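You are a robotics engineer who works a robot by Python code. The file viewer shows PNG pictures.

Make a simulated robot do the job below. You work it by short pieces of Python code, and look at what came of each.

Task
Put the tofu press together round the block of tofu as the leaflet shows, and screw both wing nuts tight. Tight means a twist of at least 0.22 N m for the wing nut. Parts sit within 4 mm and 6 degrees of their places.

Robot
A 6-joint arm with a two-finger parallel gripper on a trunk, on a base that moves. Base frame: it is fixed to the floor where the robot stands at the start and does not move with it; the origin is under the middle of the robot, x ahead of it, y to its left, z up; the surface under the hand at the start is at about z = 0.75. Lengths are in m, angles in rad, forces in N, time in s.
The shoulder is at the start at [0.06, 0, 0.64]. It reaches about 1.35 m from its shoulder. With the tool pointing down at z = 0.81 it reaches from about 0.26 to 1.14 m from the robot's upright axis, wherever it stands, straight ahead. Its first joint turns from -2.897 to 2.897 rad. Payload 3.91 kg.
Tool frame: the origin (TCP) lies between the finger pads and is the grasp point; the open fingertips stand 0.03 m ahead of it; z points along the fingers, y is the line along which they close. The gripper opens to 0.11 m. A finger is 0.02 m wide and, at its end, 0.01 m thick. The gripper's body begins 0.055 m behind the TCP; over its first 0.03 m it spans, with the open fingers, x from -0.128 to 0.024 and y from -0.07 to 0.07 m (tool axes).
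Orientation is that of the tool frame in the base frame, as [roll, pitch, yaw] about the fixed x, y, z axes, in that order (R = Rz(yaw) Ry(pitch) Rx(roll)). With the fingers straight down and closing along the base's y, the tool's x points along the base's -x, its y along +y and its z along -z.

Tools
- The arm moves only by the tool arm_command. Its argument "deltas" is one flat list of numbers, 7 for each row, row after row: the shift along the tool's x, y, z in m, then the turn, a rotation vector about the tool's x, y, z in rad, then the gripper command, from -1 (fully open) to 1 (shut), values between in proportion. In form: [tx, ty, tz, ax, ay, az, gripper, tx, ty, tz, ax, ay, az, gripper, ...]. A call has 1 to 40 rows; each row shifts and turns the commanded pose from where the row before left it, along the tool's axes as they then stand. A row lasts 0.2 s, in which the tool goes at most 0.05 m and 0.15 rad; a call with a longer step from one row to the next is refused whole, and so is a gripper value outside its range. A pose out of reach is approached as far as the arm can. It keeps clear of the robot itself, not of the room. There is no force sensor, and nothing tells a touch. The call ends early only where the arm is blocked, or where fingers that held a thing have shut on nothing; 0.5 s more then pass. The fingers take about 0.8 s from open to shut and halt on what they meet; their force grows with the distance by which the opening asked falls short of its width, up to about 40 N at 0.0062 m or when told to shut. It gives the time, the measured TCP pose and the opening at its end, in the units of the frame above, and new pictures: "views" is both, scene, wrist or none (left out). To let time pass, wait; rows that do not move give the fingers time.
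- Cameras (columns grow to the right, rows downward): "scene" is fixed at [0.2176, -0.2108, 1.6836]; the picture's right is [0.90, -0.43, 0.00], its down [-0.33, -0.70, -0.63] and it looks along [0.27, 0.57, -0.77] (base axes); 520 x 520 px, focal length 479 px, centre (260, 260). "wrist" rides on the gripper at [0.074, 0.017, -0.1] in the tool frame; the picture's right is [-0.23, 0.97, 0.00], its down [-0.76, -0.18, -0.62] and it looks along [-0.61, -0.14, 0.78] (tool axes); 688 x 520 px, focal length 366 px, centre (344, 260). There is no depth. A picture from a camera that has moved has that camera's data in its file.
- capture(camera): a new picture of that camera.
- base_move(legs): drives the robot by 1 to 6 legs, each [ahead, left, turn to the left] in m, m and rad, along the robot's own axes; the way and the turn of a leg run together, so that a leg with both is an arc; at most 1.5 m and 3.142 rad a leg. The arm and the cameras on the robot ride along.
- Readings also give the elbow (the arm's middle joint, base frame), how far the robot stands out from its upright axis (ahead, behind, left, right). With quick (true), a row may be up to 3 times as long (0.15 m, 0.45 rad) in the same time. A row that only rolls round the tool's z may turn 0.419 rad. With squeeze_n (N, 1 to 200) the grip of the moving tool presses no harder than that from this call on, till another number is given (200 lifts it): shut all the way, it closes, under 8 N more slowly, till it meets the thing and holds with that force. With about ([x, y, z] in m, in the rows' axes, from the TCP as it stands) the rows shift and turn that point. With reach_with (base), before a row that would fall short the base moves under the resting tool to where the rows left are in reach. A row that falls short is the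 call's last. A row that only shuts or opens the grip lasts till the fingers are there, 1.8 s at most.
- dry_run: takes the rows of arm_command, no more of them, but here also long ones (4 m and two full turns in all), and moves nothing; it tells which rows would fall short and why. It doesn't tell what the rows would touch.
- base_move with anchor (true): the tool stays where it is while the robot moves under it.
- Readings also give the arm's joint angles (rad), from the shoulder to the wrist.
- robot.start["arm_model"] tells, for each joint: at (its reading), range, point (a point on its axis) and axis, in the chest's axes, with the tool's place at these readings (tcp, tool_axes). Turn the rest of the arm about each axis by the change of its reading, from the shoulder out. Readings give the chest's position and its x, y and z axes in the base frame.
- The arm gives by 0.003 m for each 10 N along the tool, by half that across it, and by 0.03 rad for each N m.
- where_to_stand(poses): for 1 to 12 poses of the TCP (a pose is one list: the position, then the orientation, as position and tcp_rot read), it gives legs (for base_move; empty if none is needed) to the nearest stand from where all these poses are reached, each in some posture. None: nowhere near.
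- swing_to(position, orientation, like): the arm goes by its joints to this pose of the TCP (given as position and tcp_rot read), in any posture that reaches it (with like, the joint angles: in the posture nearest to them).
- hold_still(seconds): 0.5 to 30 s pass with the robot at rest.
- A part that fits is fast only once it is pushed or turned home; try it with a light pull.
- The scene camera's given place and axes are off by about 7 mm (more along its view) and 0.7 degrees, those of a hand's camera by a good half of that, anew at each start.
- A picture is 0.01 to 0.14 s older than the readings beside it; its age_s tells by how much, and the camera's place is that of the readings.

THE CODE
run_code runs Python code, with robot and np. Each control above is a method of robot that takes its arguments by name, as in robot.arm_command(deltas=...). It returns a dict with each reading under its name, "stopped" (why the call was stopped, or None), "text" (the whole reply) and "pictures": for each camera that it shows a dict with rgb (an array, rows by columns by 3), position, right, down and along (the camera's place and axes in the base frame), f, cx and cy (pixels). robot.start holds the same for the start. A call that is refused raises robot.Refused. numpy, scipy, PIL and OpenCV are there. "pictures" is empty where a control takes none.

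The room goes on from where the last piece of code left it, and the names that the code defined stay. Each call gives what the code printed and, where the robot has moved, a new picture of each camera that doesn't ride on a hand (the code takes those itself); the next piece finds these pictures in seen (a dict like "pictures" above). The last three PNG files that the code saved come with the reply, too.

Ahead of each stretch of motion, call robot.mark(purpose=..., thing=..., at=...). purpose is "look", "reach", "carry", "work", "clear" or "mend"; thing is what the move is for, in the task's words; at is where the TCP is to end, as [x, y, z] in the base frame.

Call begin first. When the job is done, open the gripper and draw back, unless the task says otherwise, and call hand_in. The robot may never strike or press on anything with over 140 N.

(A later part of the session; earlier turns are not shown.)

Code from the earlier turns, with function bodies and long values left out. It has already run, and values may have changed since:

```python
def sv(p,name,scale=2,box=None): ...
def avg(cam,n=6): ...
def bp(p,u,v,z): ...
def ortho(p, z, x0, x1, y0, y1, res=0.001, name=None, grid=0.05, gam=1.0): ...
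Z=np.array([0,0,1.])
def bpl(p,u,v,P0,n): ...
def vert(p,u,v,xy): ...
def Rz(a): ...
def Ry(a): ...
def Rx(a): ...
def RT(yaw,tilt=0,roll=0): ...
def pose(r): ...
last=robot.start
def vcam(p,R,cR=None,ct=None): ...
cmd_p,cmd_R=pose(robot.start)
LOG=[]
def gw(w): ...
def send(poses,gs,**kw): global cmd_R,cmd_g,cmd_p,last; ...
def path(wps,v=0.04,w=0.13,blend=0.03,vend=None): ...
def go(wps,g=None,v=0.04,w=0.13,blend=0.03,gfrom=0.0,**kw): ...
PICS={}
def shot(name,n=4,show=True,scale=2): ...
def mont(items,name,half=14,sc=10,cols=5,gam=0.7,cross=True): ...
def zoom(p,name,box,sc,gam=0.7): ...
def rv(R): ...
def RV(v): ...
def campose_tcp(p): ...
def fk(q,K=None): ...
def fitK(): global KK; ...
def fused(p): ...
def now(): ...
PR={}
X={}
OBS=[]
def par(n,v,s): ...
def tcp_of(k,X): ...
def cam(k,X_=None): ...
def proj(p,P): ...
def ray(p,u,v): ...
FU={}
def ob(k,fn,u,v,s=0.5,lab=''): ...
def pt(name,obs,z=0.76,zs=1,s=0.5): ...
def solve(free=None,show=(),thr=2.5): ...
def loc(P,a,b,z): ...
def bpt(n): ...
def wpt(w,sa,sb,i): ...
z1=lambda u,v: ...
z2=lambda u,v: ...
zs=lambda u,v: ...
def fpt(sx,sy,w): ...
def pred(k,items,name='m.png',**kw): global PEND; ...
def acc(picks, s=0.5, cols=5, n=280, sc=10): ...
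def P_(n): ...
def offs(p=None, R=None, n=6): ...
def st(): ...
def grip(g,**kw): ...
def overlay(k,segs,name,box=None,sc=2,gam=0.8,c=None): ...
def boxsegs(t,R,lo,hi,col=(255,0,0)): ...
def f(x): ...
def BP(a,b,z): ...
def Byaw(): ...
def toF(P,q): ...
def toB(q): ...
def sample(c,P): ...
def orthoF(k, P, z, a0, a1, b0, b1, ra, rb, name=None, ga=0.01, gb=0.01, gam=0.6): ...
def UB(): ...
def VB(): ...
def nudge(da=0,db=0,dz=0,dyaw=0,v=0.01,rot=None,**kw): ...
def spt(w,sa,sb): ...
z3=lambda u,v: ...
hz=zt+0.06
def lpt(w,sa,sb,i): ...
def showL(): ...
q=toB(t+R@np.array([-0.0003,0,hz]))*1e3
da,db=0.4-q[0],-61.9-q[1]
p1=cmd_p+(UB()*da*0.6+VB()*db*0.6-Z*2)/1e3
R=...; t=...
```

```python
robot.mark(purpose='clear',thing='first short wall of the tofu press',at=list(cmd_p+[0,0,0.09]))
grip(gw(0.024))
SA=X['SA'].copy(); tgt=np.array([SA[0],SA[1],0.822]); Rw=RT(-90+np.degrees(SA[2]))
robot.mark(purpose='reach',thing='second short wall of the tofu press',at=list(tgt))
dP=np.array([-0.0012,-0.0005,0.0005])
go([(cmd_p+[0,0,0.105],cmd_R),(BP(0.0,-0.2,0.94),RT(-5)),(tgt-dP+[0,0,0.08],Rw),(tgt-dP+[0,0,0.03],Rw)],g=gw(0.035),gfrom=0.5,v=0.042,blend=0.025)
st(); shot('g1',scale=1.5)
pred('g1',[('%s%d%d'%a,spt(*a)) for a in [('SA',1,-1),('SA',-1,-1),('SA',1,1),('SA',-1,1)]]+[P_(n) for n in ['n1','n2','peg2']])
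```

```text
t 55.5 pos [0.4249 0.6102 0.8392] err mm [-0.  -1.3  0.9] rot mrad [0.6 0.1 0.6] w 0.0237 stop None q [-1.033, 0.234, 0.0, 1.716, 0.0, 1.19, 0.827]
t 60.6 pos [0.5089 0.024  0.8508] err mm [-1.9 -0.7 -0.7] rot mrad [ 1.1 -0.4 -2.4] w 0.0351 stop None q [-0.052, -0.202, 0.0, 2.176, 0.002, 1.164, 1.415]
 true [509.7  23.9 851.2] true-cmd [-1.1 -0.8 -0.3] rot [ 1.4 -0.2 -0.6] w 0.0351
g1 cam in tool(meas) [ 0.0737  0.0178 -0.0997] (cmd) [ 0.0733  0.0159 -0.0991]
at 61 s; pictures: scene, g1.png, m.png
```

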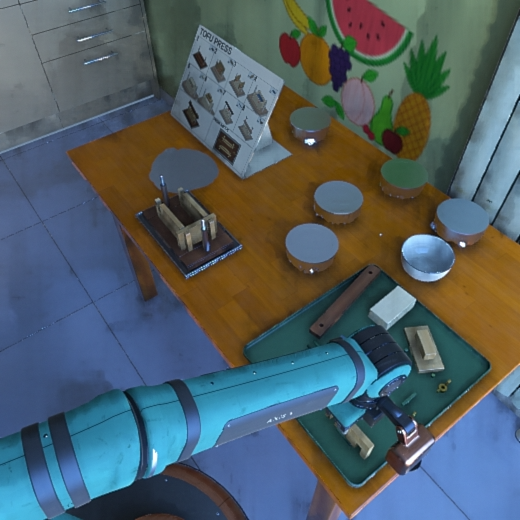

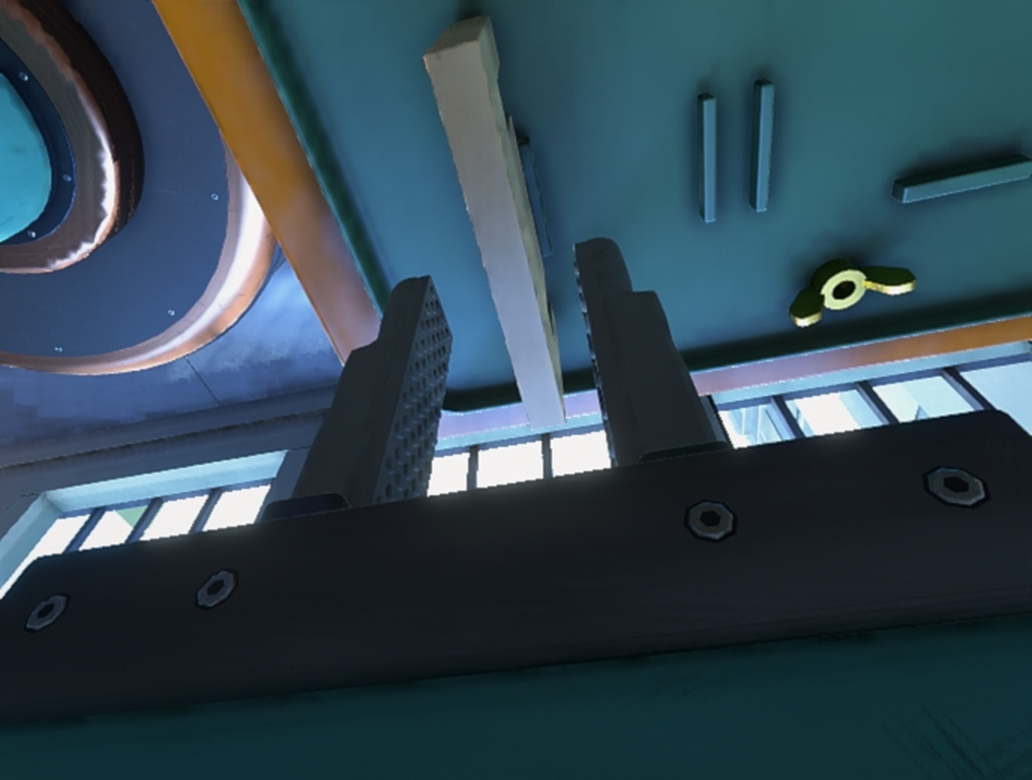

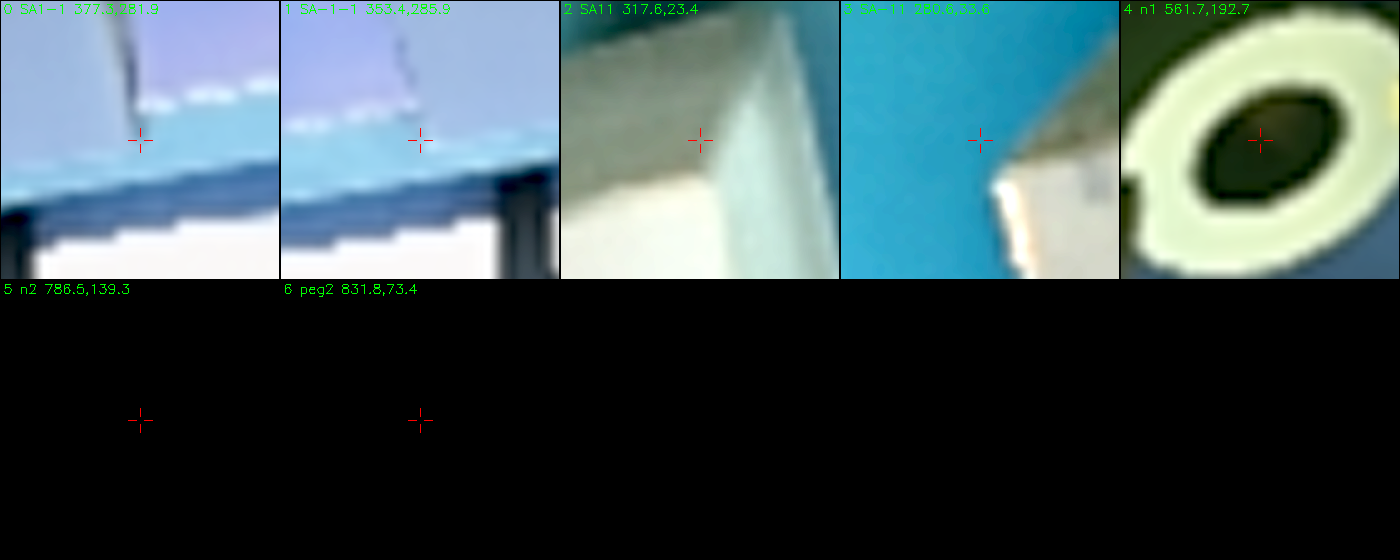

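```python
acc([(710,168),(992,172),(1271,147)],s=0.7); acc([(139,142),(425,148)],s=1.0)
fitK(); FU.clear(); [cam(k) for k in PICS]
solve(show=['wt','wr','B','Bz','SA','Sd','n1','v_g1','F']); showL()
go([(cmd_p-Z*0.0295,cmd_R)],v=0.02)
grip(1); t,R=st(); shot('g2',show=False)
zt=t[2]-X['Sd'][2]; hz=zt+0.06
hx=(R.T@(loc(X['SA'],0,0,X['Sd'][2]-0.06)-t))[0]; print(hx,hz)
tgt=BP(hx+0.0004,0.0606,0.833+hz+0.004); Rw=RV([-0.002,-0.003,0])@RT(Byaw())
robot.mark(purpose='carry',thing='second short wall of the tofu press',at=list(BP(hx,0.0606,0.773+hz)))
dP=np.array([-0.0008,-0.0003,0.001])
go([(cmd_p+[0,0,0.025],cmd_R),(cmd_p+[0,0,0.11],cmd_R),(BP(-0.005,-0.17,0.975),RT(-8)),(np.r_[tgt[:2]-dP[:2],0.975],Rw),(tgt-dP,Rw)],v=0.04,blend=0.03)
t,R=st(); shot('g3',scale=1.5)
for x in (0.035,-0.035): print((toB(t+R@np.array([x+hx,0,hz]))*1e3).round(2))
par('LN2',X['LN'],[.001,.001,.006]); par('LF2',X['LF'],[.001,.001,.006])
pred('g3',[('%s%d%d%d'%a,lpt(*a)) for a in [('LN2',1,1,3),('LN2',-1,1,3),('LN2',1,-1,1),('LN2',-1,-1,1),('LF2',1,-1,1),('LF2',-1,-1,1)]]+[(n,bpt(n)) for n in ['studR','studL','cFL','eNL']]+[('T%d'%s,lambda X,s=s:np.array([hx+0.055,s*0.006,zt])) for s in (-1,1)])
```

```text
K [ 0.0605  0.0005  0.6398  0.0502  0.5951 -0.043   0.5471  0.2056 -0.0008  0.0005  0.0005  0.0008  0.002  -0.0009] rms 1.0454580649750258
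rms 0.55 n 180
wt [1.5 2.5 8.6] +- [0.2 0.8 1.1]
wr [-4.   3.4 -2.1] +- [1.4 1.3 1.1]
B [411.3 671.8 202.8] +- [0.2 0.2 1.4]
Bz [772.9 847.7 879.8] +- [1.1 1.2 1.1]
F [ 9.8 30.5  0.7] +- [0.1 1.1 0.1]
SA [509.7  23.9 205.3] +- [0.3 0.3 2.5]
Sd [  6.   54.9 812.9] +- [0.1 0.2 1.2]
n1 [633.4  -8.5 762.8] +- [0.4 0.3 1.4]
v_g1 [-0.1  0.1  0.  -0.   0.1 -0.1] +- [0.3 0.4 0.3 0.7 0.7 0.7]
LN [array([-34.25, -62.09]), array([-34.18,  60.31])]
LF [array([ 35.3 , -61.59]), array([35.26, 60.81])]
t 61.8 pos [0.5096 0.0237 0.8202] err mm [-1.2 -1.  -1.8] rot mrad [ 1.1 -0.4 -2.4] w 0.0351 stop None q [-0.052, -0.182, 0.0, 2.218, 0.002, 1.103, 1.415]
t 62.6 pos [0.5107 0.0239 0.8204] err mm [-0.1 -0.8 -1.6] rot mrad [ 0.7  1.8 -2.4] w 0.0105 stop None q [-0.052, -0.18, 0.0, 2.217, 0.002, 1.105, 1.415]
 true [510.6  24.3 820.6] true-cmd [-0.3 -0.4 -1.4] rot [ 1.2  2.1 -0.3] w 0.0105
g2 cam in tool(meas) [ 0.075   0.0172 -0.1003] (cmd) [ 0.0741  0.0173 -0.0987]
-0.00027654892156235935 0.06774476418303371
t 68.9 pos [0.3993 0.7303 0.9056] err mm [-0.7 -1.2  1.9] rot mrad [-2.3  1.1 -5.2] w 0.0105 stop None q [-1.138, 0.367, 0.0, 1.403, -0.005, 1.372, 0.941]
 true [399.6 730.4 905.3] true-cmd [-0.4 -1.1  1.6] rot [-2.4  0.6 -5.9] w 0.0105
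g3 cam in tool(meas) [ 0.0731  0.0173 -0.1001] (cmd) [ 0.0738  0.0168 -0.102 ]
[-34.3   59.65 837.55]
[ 35.7   59.24 837.65]
at 69 s; pictures: scene, g3.png, m.png
```

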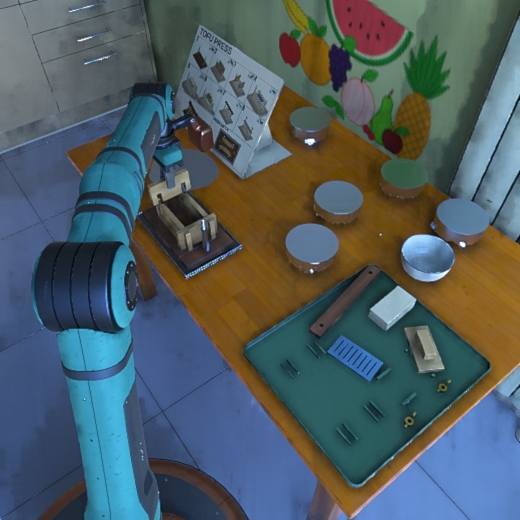

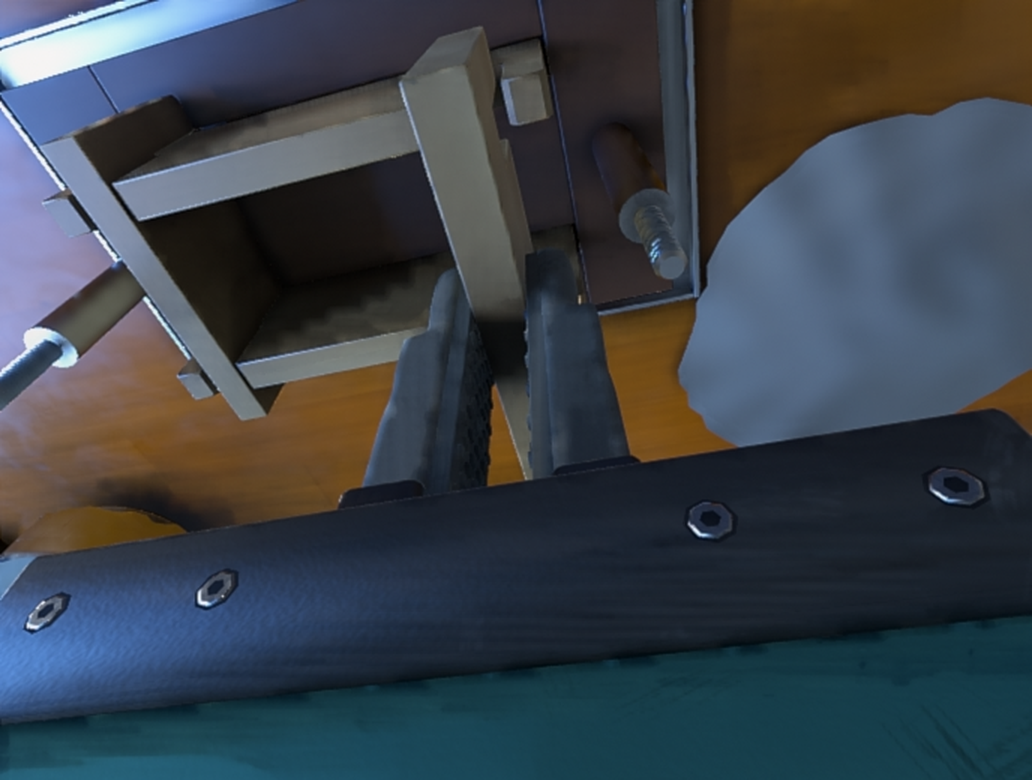

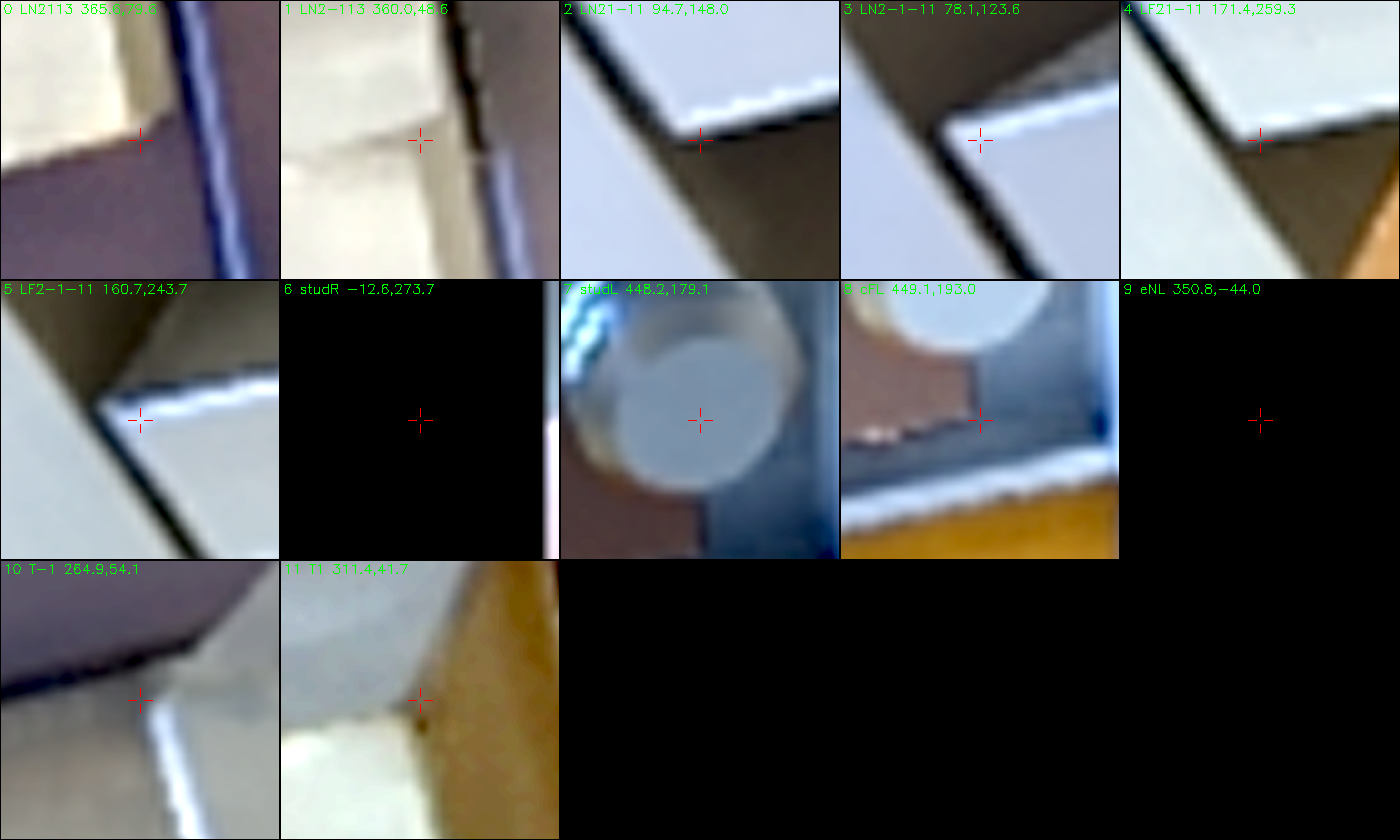

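```python
acc([(128,137),(416,141),(699,414),(976,417)]); acc([(690,138),(968,130),(1252,141),(128,411)],s=1.5)
solve(free=['v_g3','LN2','LF2'],show=['v_g3'])
for w in ('LN2','LF2'): print(w,[(toB(loc(X[w],0,b,0))[:2]*1e3).round(2) for b in (-0.0612,0.0612)])
t,R=tcp_of('g3',X); q=toB(t+R@np.array([hx-0.0001,0,hz]))*1e3; print(q)
m=(toB(loc(X['LN2'],0,0.0612,0))+toB(loc(X['LF2'],0,0.0612,0)))*500
da,db=m[0]-q[0],m[1]-q[1]; print(da,db)
p1=cmd_p+(UB()*da*0.8+VB()*db*0.8-Z*3)/1e3; R1=Rz(0.003)@cmd_R
go([(p1,R1),(p1-Z*0.028,R1)],v=0.01,blend=0.002)
t,R=st()
for x in (0.035,-0.035): print((toB(t+R@np.array([x+hx,0,hz]))*1e3).round(2))
q=toB(t+R@np.array([hx,0,hz]))*1e3
if (t-cmd_p)[2]<0.003 and np.abs(q-m)[:2].max()<1.2:
    go([(cmd_p-Z*0.013,cmd_R)],v=0.006); t,R=st()
    if (t-cmd_p)[2]<0.003:
        go([(cmd_p-Z*0.025,cmd_R)],v=0.008); LOG[-1]['contact']=True
        t,R=st()
print(toB(t+R@np.array([hx,0,hz]))*1e3)
shot('g4',scale=1.5);
```

```text
rms 0.55 n 188
v_g3 [ 0.2  0.1  0.1  0.1 -0.   0.1] +- [0.2 0.2 0.3 0.7 0.7 0.7]
LN2 [array([-34.41, -62.34]), array([-34.12,  60.06])]
LF2 [array([ 35.13, -61.86]), array([35.13, 60.54])]
[  0.9887  59.5081 837.6672]
-0.4839931781690874 0.7938022617339442
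t 70.3 pos [0.399  0.7303 0.8734] err mm [-0.5 -1.7  0.7] rot mrad [ 1.6  1.9 -1.2] w 0.0105 stop None q [-1.138, 0.374, 0.0, 1.449, -0.003, 1.316, 0.934]
 true [399.4 730.6 874.2] true-cmd [-0.1 -1.4  1.5] rot [ 1.4  0.5 -1.5] w 0.0105
[-34.4   59.91 806.38]
[ 35.6   60.02 806.55]
t 71.3 pos [0.3991 0.7309 0.8616] err mm [-0.4 -1.1  1.9] rot mrad [ 1.6  1.9 -1.2] w 0.0105 stop None q [-1.138, 0.379, 0.0, 1.466, -0.003, 1.293, 0.935]
 true [399.7 731.2 861.3] true-cmd [ 0.2 -0.8  1.6] rot [ 1.3  0.8 -2.2] w 0.0105
t 72.6 pos [0.3997 0.7298 0.8408] err mm [ 0.2 -2.2  6.1] rot mrad [ 0.8  5.8 -2.2] w 0.0105 stop None q [-1.136, 0.386, 0.0, 1.494, 0.0, 1.258, 0.932]
 true [400.1 730.4 840.5] true-cmd [ 0.6 -1.6  5.8] rot [ 2.3  3.8 -1.9] w 0.0105
[  1.0728  59.716  772.7578]
g4 cam in tool(meas) [ 0.0733  0.0178 -0.0992] (cmd) [ 0.073   0.0155 -0.1057]
at 73 s; pictures: scene, g4.png
```

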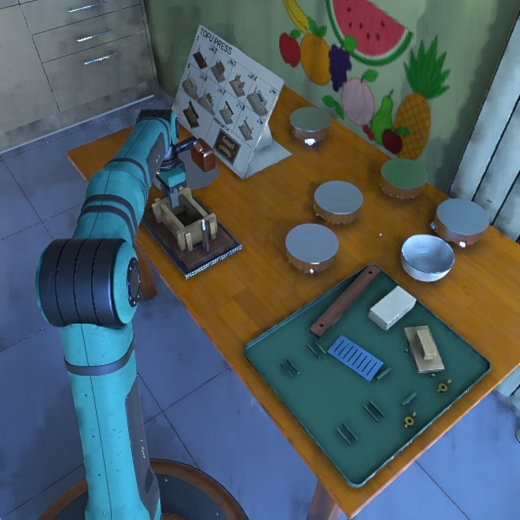

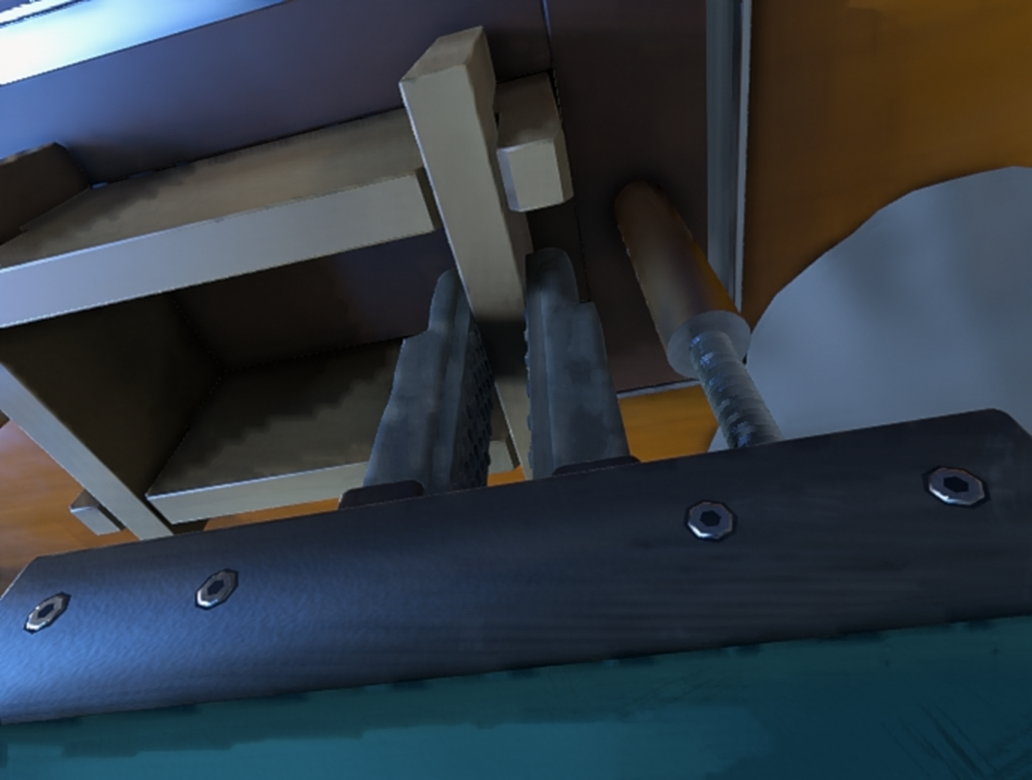

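```python
par('PL',[0.613,0.157,np.radians(25)],1); par('Pd',[0.0275,0.0538,0.7595],1)
def ppt(sa,sb,dz=0): return lambda X:loc(X['PL'],sa*X['Pd'][0],sb*X['Pd'][1],X['Pd'][2]+dz)
OBS[:]=[(o[0],ppt(1,-1),)+o[2:] if o[5]=='pl1' else (o[0],ppt(1,1),)+o[2:] if o[5]=='pl2' else o for o in OBS]
for n in ('pl1','pl2'): PR.pop(n); X.pop(n)
ob('d1',ppt(-1,1),213/1.5,239/1.5,1,'pl3'); ob('e1',ppt(-1,-1),622/2,428/2,1,'pl4'); ob('S',ppt(-1,-1),255+114.5,295+86.6,0.7,'pl4')
ob('b4',ppt(1,1),371/2,374/2,0.7,'pl2')
solve(show=['PL','Pd','Sd','F'])
zoom('d1','z1.png',(0,90,220,290),6,0.7)
zoom('e1','z2.png',(65,145,215,365),5,0.9)
zoom('b2','z3.png',(0,0,240,250),5,1.0)
```

```text
rms 0.55 n 192
F [ 9.8 30.4  0.7] +- [0.1 1.1 0.1]
Sd [  6.   54.9 813. ] +- [0.1 0.2 1.2]
PL [613.1 157.4 426.4] +- [0.4 0.4 3.8]
Pd [ 27.7  54.1 759.3] +- [0.3 0.2 1.3]
at 73 s; pictures: z1.png, z2.png, z3.png
```

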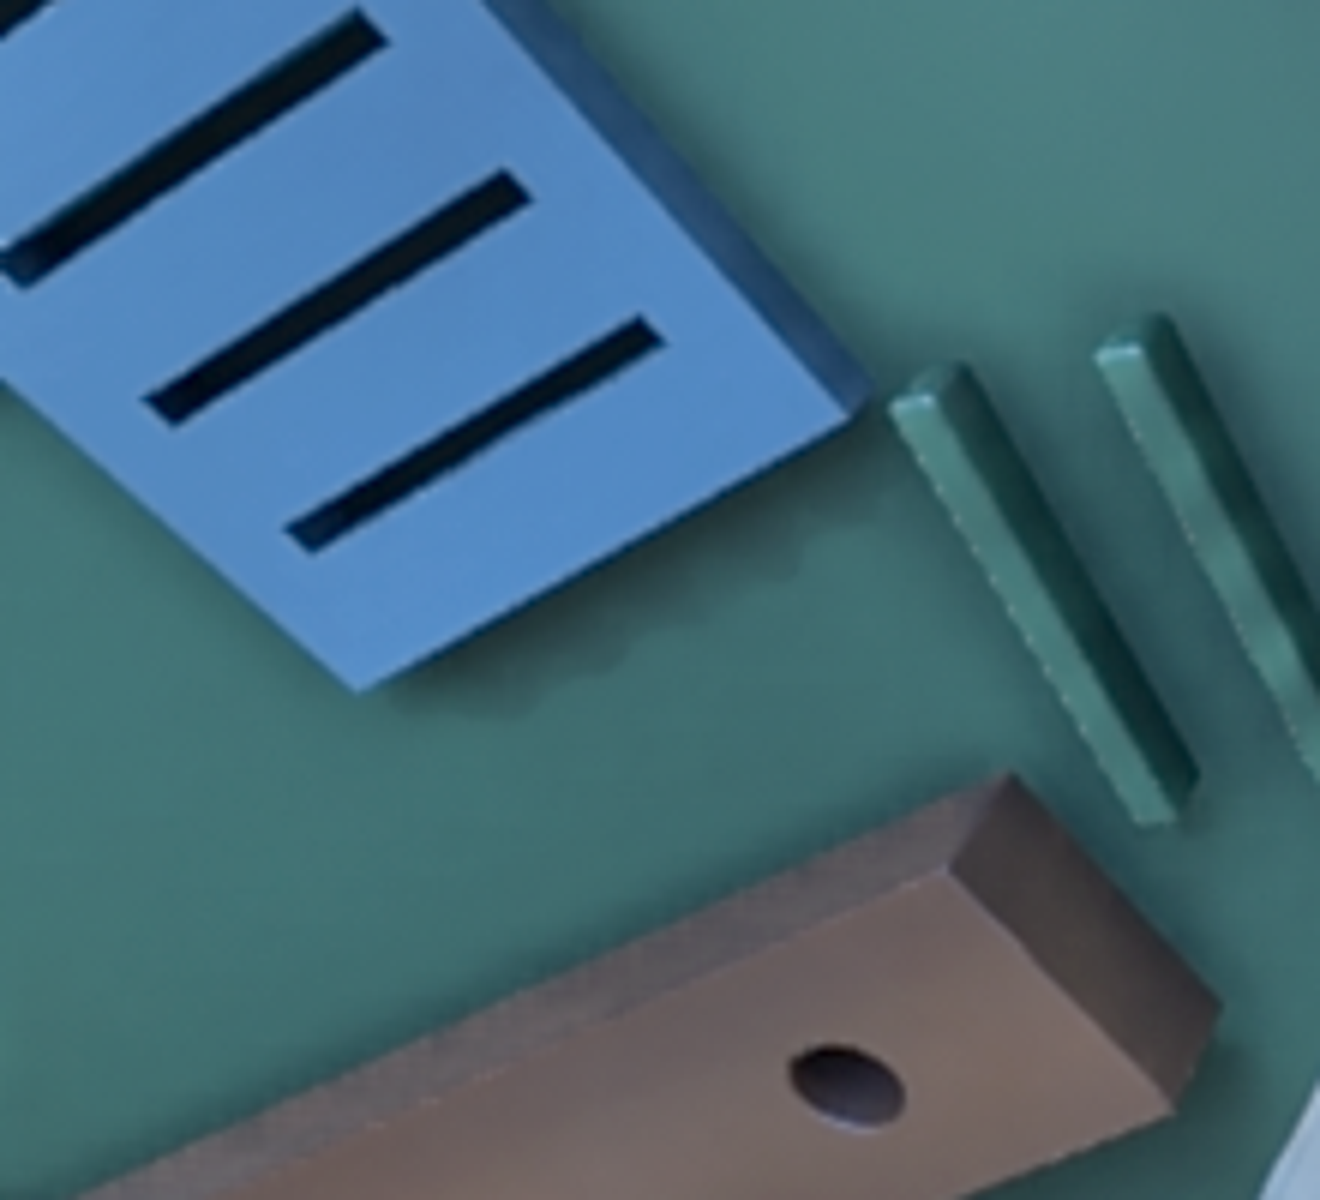

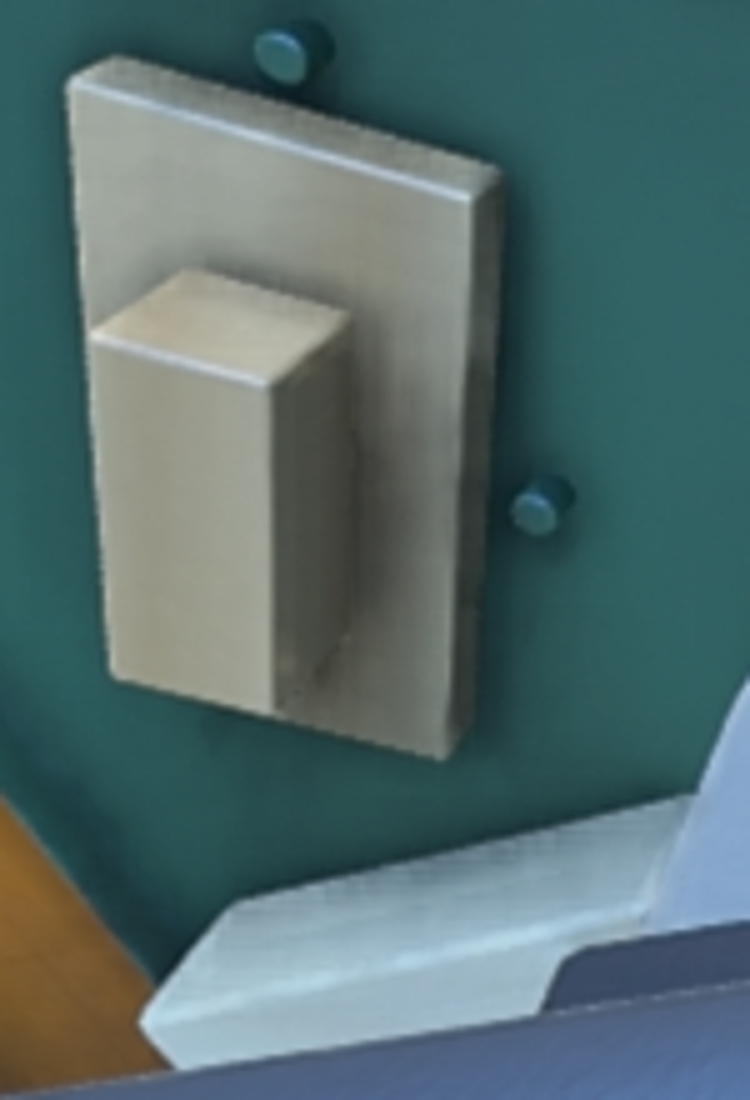

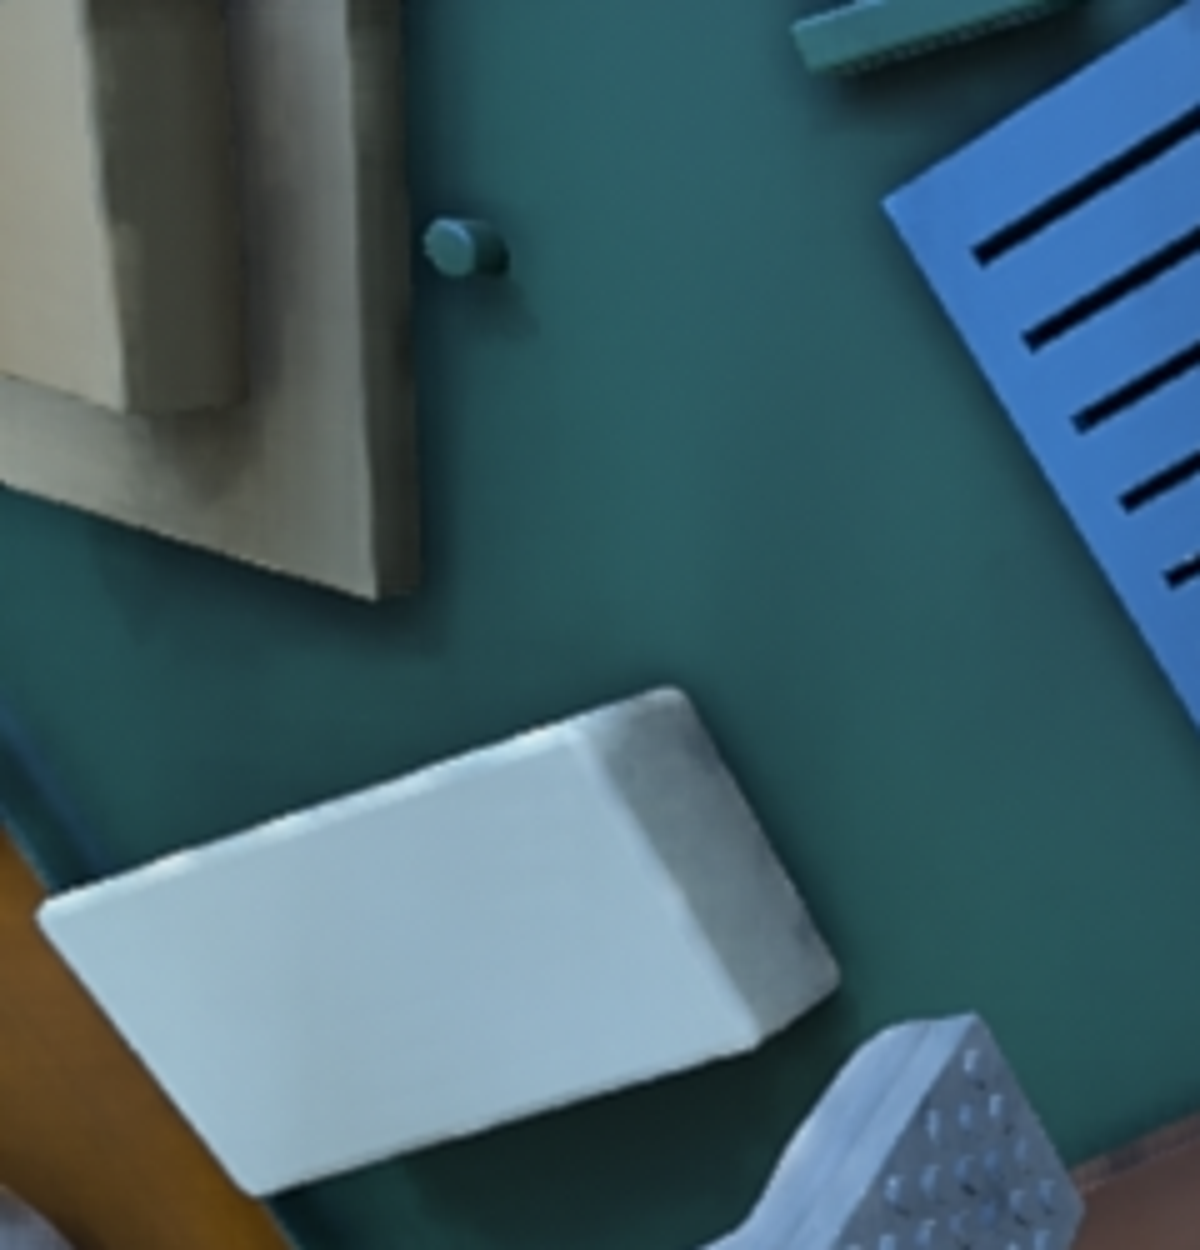

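```python
par('fl',0.753,0.002)
def cpt(o,d,sa,sb,top=1): return lambda X:loc(X[o],sa*X[d][0],sb*X[d][1],X['fl'][0]+top*X[d][2])
OBS[:]=[o for o in OBS if o[5] not in ('tf1','tf2','tf3','pl3')]
for n in ('tf1','tf2','tf3'): PR.pop(n); X.pop(n)
zd=lambda u,v:(u/6,90+v/6); ze=lambda u,v:(65+u/5,145+v/5); zb_=lambda u,v:(u/5,v/5); zS=lambda u,v:(345+u/10,255+v/10)
ob('d1',ppt(-1,1),*zd(852,416),0.5,'pl3'); ob('d1',cpt('PL','Pd',-1,1,0),*zd(876,385),0.7,'pl3b')
# frames: local b is the long axis
par('TF',[0.75,0.22,np.radians(17-90)],1); par('Td',[0.026,0.052,0.032],1)
for k,sa,sb,top,uv in [('b2',1,1,1,zb_(30,908)),('b2',-1,1,1,zb_(252,1202)),('b2',-1,-1,1,zb_(762,1046)),('b2',1,-1,1,zb_(572,722)),('b2',1,-1,0,zb_(680,680)),('b2',-1,-1,0,zb_(846,980)),
  ('S',1,1,1,zS(720,442)),('S',-1,1,1,zS(530,299)),('S',-1,-1,1,zS(240,548)),('S',1,-1,1,zS(423,688)),('S',1,-1,0,zS(414,758)),('S',-1,-1,0,zS(229,612)),('e1',1,1,1,ze(133,1023)),('e1',1,1,0,ze(236,900)),('b3',1,-1,0,(74/2,166/2)),('b3',-1,-1,0,(206/2,339/2))]:
    ob(k,cpt('TF','Td',sa,sb,top),*uv,1.0,'tofu%d%d%d'%(sa,sb,top))
par('FO',[0.75,0.11,np.radians(68-90)],1); par('Fd',[0.0275,0.054,0.012],1); par('Fh',[0.012,0.03,0.04],1)
for k,d,sa,sb,top,uv in [('e1','Fd',1,-1,1,ze(67,80)),('e1','Fd',-1,-1,1,ze(472,199)),('e1','Fd',1,-1,0,ze(113,53)),('e1','Fd',-1,-1,0,ze(507,168)),('e1','Fd',-1,1,1,ze(447,763)),('e1','Fh',1,-1,1,ze(92,336)),('e1','Fh',-1,-1,1,ze(272,384)),('e1','Fh',1,1,1,ze(109,680)),('e1','Fh',-1,1,1,ze(277,716)),
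  ('b2','Fd',-1,1,1,zb_(378,603)),('b2','Fd',-1,1,0,zb_(420,592)),('b2','Fh',-1,1,1,zb_(128,413)),('S','Fd',-1,1,1,zS(594,728)),('S','Fd',1,1,1,zS(832,703)),('S','Fd',1,-1,1,zS(998,1132)),('S','Fd',-1,-1,1,zS(738,1157)),('S','Fh',-1,1,1,zS(717,752)),('S','Fh',-1,-1,1,zS(806,998)),('S','Fh',1,-1,1,zS(918,987)),
  ('e3','Fh',-1,-1,1,(27/1.5,431/1.5)),('e3','Fh',-1,1,1,(63/1.5,541/1.5)),('e3','Fd',-1,-1,1,(115/1.5,345/1.5)),('e3','Fd',-1,1,1,(146/1.5,532/1.5))]:
    ob(k,cpt('FO',d,sa,sb,top),*uv,0.7,d+'%d%d%d'%(sa,sb,top))
par('BR',[0.675,0.29,np.radians(23-90)],1); par('Rd',[0.016,0.122,0.017],1)
def hpt(s): return lambda X:loc(X['BR'],0,s*0.1,X['fl'][0]+X['Rd'][2])
OBS[:]=[(o[0],hpt(-1))+o[2:] if o[5]=='hole1' else o for o in OBS]; PR.pop('hole1'); X.pop('hole1')
ob('S',hpt(1),*zS(254,175),0.4,'hole2'); ob('b3',hpt(1),120/2,595.5/2,0.6,'hole2')
for k,sa,sb,top,uv in [('d1',1,-1,1,zd(946,868)),('d1',1,-1,0,zd(1012,770)),('d1',-1,-1,1,zd(1175,1112)),('d1',-1,-1,0,zd(1225,1003)),('b2',1,-1,1,z2(283,200)),('b2',-1,-1,1,z2(377,386))]:
    ob(k,cpt('BR','Rd',sa,sb,top),*uv,0.6,'bar%d%d%d'%(sa,sb,top))
solve(show=['fl','PL','Pd','TF','Td','FO','Fd','Fh','BR','Rd','Sd','Bz','F'])
```

```text
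rms 0.56 n 234
Bz [772.6 847.4 879.6] +- [1.  1.1 1. ]
F [ 9.8 30.7  0.8] +- [0.1 1.  0.1]
Sd [  6.   54.9 812.8] +- [0.1 0.2 1.1]
PL [613.1 157.2 429.4] +- [0.3 0.4 3.1]
Pd [ 27.7  54.  759.3] +- [0.2 0.2 1.1]
fl [754.1] +- [1.]
TF [  753.8   224.5 -1297.5] +- [0.7 0.6 5. ]
Td [26.4 50.  30.5] +- [0.2 0.4 0.8]
FO [ 758.7  111.6 -331.7] +- [0.5 0.4 3.1]
Fd [27.4 53.3 10.8] +- [0.2 0.2 0.5]
Fh [11.5 29.8 34.6] +- [0.2 0.2 0.5]
BR [  675.2   293.2 -1162.2] +- [0.4 0.5 2.4]
Rd [ 14.8 125.   15.4] +- [0.2 0.3 0.4]
at 73 s; pictures: none, as the robot has not moved
```

```python
robot.mark(purpose='clear',thing='second short wall of the tofu press',at=list(cmd_p+[0,0,0.10]))
p1=cmd_p+[0,0,0.003]
send([(p1,cmd_R),(p1,cmd_R)],[1,gw(0.024)])
PL=X['PL'].copy(); tgt=np.array([PL[0],PL[1],0.7855]); Rw=RT(90+np.degrees(PL[2]))
robot.mark(purpose='reach',thing='drain plate of the tofu press',at=list(tgt))
dP=np.array([-0.0015,-0.0008,0.0])
go([(cmd_p+[0,0,0.11],cmd_R),(BP(0.04,-0.2,0.945),RT(60)),(tgt-dP+[0,0,0.09],Rw),(tgt-dP+[0,0,0.02],Rw)],g=gw(0.072),gfrom=0.4,v=0.042,blend=0.025)
st(); shot('h1',scale=1.5)
pred('h1',[('pl%d%d'%a,ppt(*a)) for a in [(1,-1),(-1,-1),(1,1),(-1,1)]]+[('plb%d%d'%a,cpt('PL','Pd',*a,0)) for a in [(1,-1),(-1,-1)]]+[P_('peg')]+[('Tf%d%d'%a,fpt(*a,last['gripper_width'])) for a in [(1,1),(1,-1),(-1,-1)]])
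```

```text
t 73.4 pos [0.3996 0.7306 0.838 ] err mm [ 0.1 -1.4  0.3] rot mrad [-1.4  6.4 -2.2] w 0.0239 stop None q [-1.136, 0.387, 0.0, 1.496, 0.0, 1.258, 0.932]
t 78.9 pos [0.6133 0.1564 0.8043] err mm [-1.3 -1.6 -1.2] rot mrad [ 2.  -1.9 -0.6] w 0.0723 stop None q [-0.274, 0.037, 0.0, 2.028, 0.003, 1.073, -1.726]
 true [613.5 156.7 804.6] true-cmd [-1.1 -1.3 -0.9] rot [ 3.2 -0.1 -1.1] w 0.0723
h1 cam in tool(meas) [ 0.0732  0.0158 -0.0999] (cmd) [ 0.0742  0.0179 -0.0986]
at 79 s; pictures: scene, h1.png, m.png
```

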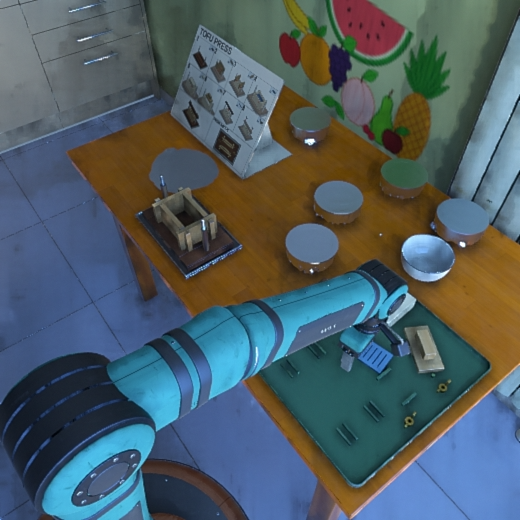

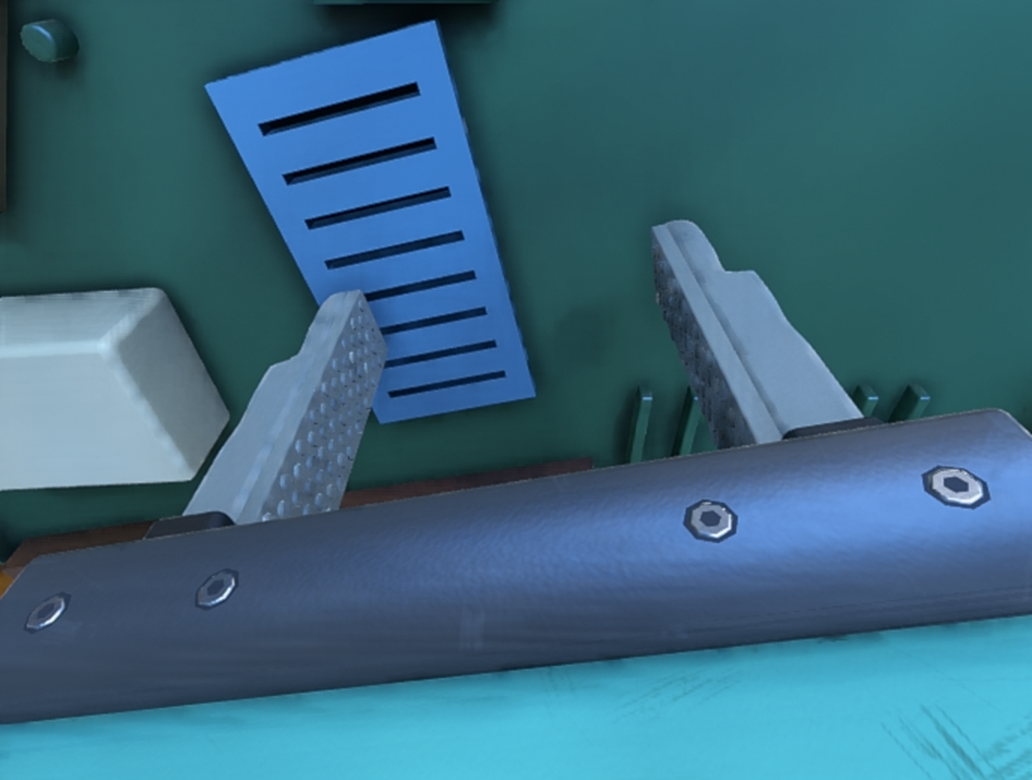

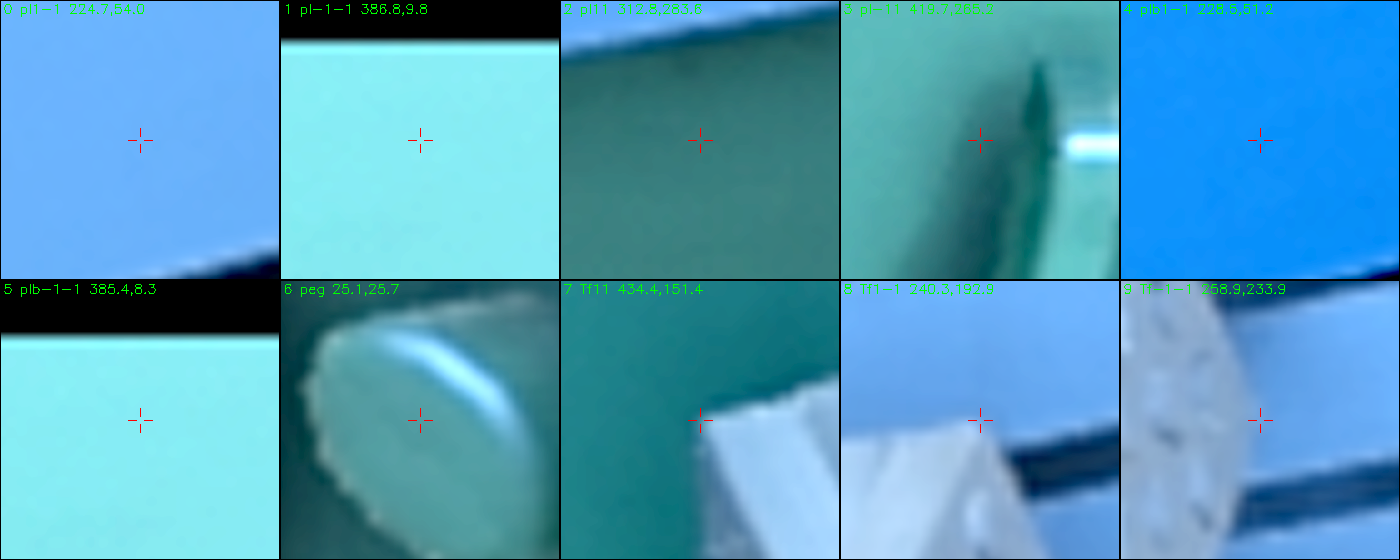

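```python
acc([(698,418),(975,421),(1254,420)])
par('PL2',X['PL']+[0.03,0.01,0],1)
def ppt(sa,sb,o='PL2'): return lambda X:loc(X[o],sa*X['Pd'][0],sb*X['Pd'][1],X['Pd'][2])
for a,uv in [((1,-1),(204,86)),((-1,-1),(435,20)),((1,1),(380,424)),((-1,1),(534,396))]: ob('h1',ppt(*a),uv[0]/1.5,uv[1]/1.5,1.0,'plnew')
solve(free=['PL2','v_h1'],show=['PL2','v_h1'])
pred('h1',[('pl%d%d'%a,ppt(*a)) for a in [(1,-1),(-1,-1),(1,1),(-1,1)]]+[('tofu%d%d%d'%a,cpt('TF','Td',*a)) for a in [(1,-1,0),(1,-1,1),(-1,-1,0)]]+[('bar',cpt('BR','Rd',1,-1,0))])
PICS['S3']=avg('scene',6); sv(PICS['S3'],'s.png',2)
w=robot.capture(camera='wrist')['pictures']['wrist']; print(np.abs(w['rgb'].astype(float)-PICS['h1']['rgb']).mean())
```

```text
rms 0.57 n 241
PL2 [643.3 164.4 427.1] +- [0.5 0.5 3.8]
v_h1 [-0.   0.   0.8  0.1 -0.   0. ] +- [0.4 0.4 0.5 0.7 0.7 0.7]
9.147291480322004
at 79 s; pictures: m.png, s.png
```

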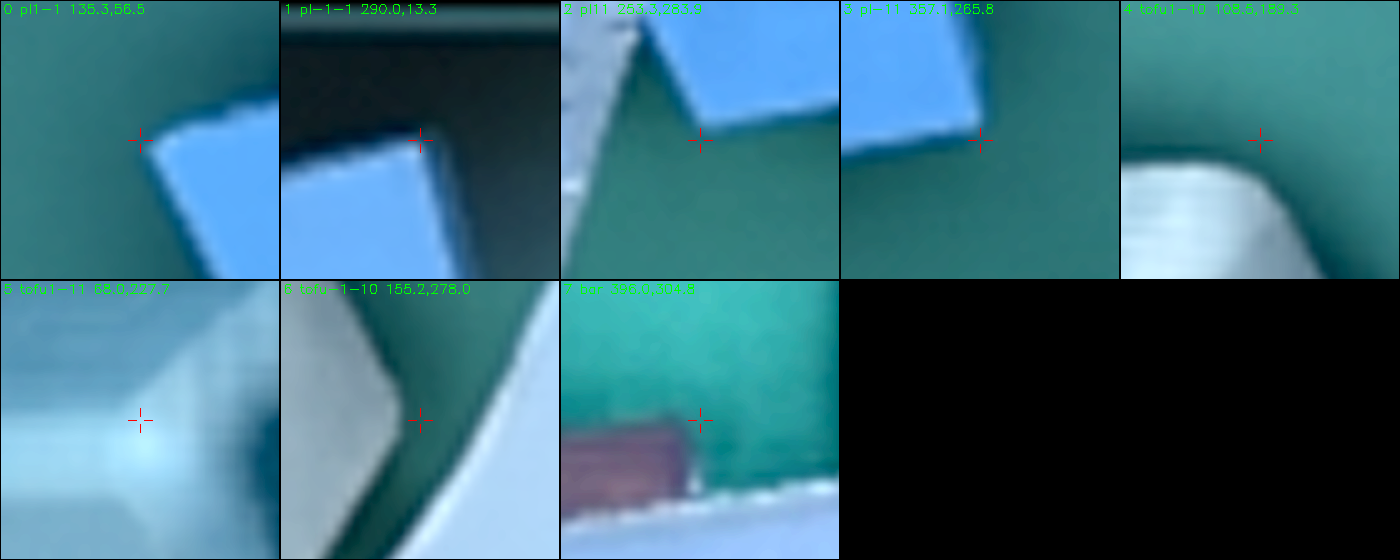

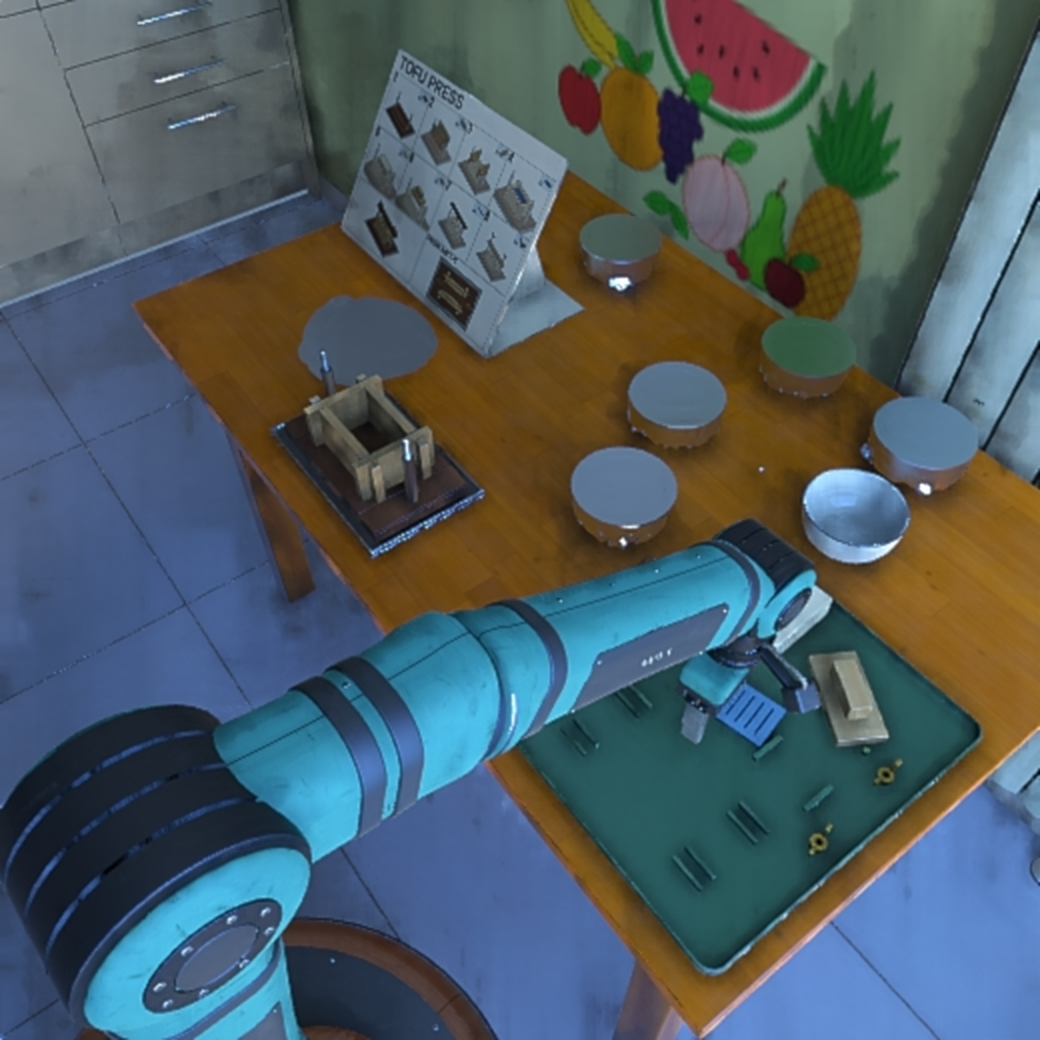

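```python
OBS[:]=[o for o in OBS if o[5]!='plnew']
acc([(146,147),(420,140),(702,130),(982,128)],s=0.6); acc([(683,413)],s=0.8); ob('h1',P_('peg')[1],25.2,27.6,0.8,'peg')
solve(show=['fl','PL2','Pd','F','v_h1','Bz'])
PL=X['PL2'].copy(); tgt=np.array([PL[0],PL[1],X['Pd'][2]-0.0042+X['F'][1]]); Rw=RT(90+np.degrees(PL[2])); print(tgt)
robot.mark(purpose='reach',thing='drain plate of the tofu press',at=list(tgt))
dP=np.array([-0.0015,-0.001,-0.0004])
go([(tgt-dP+[0,0,0.017],Rw),(tgt-dP,Rw)],v=0.015,blend=0.008)
st(); shot('h2',scale=1.5)
pred('h2',[('pl%d%d'%a,ppt(*a)) for a in [(1,-1),(-1,-1),(1,1),(-1,1)]]+[P_('peg')])
```

```text
rms 0.55 n 243
Bz [773.  847.8 880. ] +- [1. 1. 1.]
F [ 9.8 30.3  0.8] +- [0.1 1.  0.1]
Pd [ 27.7  53.9 758.8] +- [0.1 0.2 1. ]
fl [753.6] +- [1.]
PL2 [643.  164.2 429.9] +- [0.3 0.4 2.5]
v_h1 [-0.3 -0.2  0.4  0.1  0.1 -0.1] +- [0.3 0.3 0.4 0.7 0.7 0.7]
[0.643  0.1642 0.7849]
t 80.6 pos [0.6425 0.1637 0.7847] err mm [-2.  -1.5 -0.6] rot mrad [ 1.6 -1.  -1.1] w 0.0723 stop None q [-0.274, 0.099, 0.0, 1.991, 0.003, 1.045, -1.728]
 true [643.4 164.5 785.8] true-cmd [-1.1 -0.7  0.5] rot [ 3.4 -0.8 -0.5] w 0.0723
h2 cam in tool(meas) [ 0.0736  0.0152 -0.1004] (cmd) [ 0.0742  0.0178 -0.0997]
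at 81 s; pictures: scene, h2.png, m.png
```

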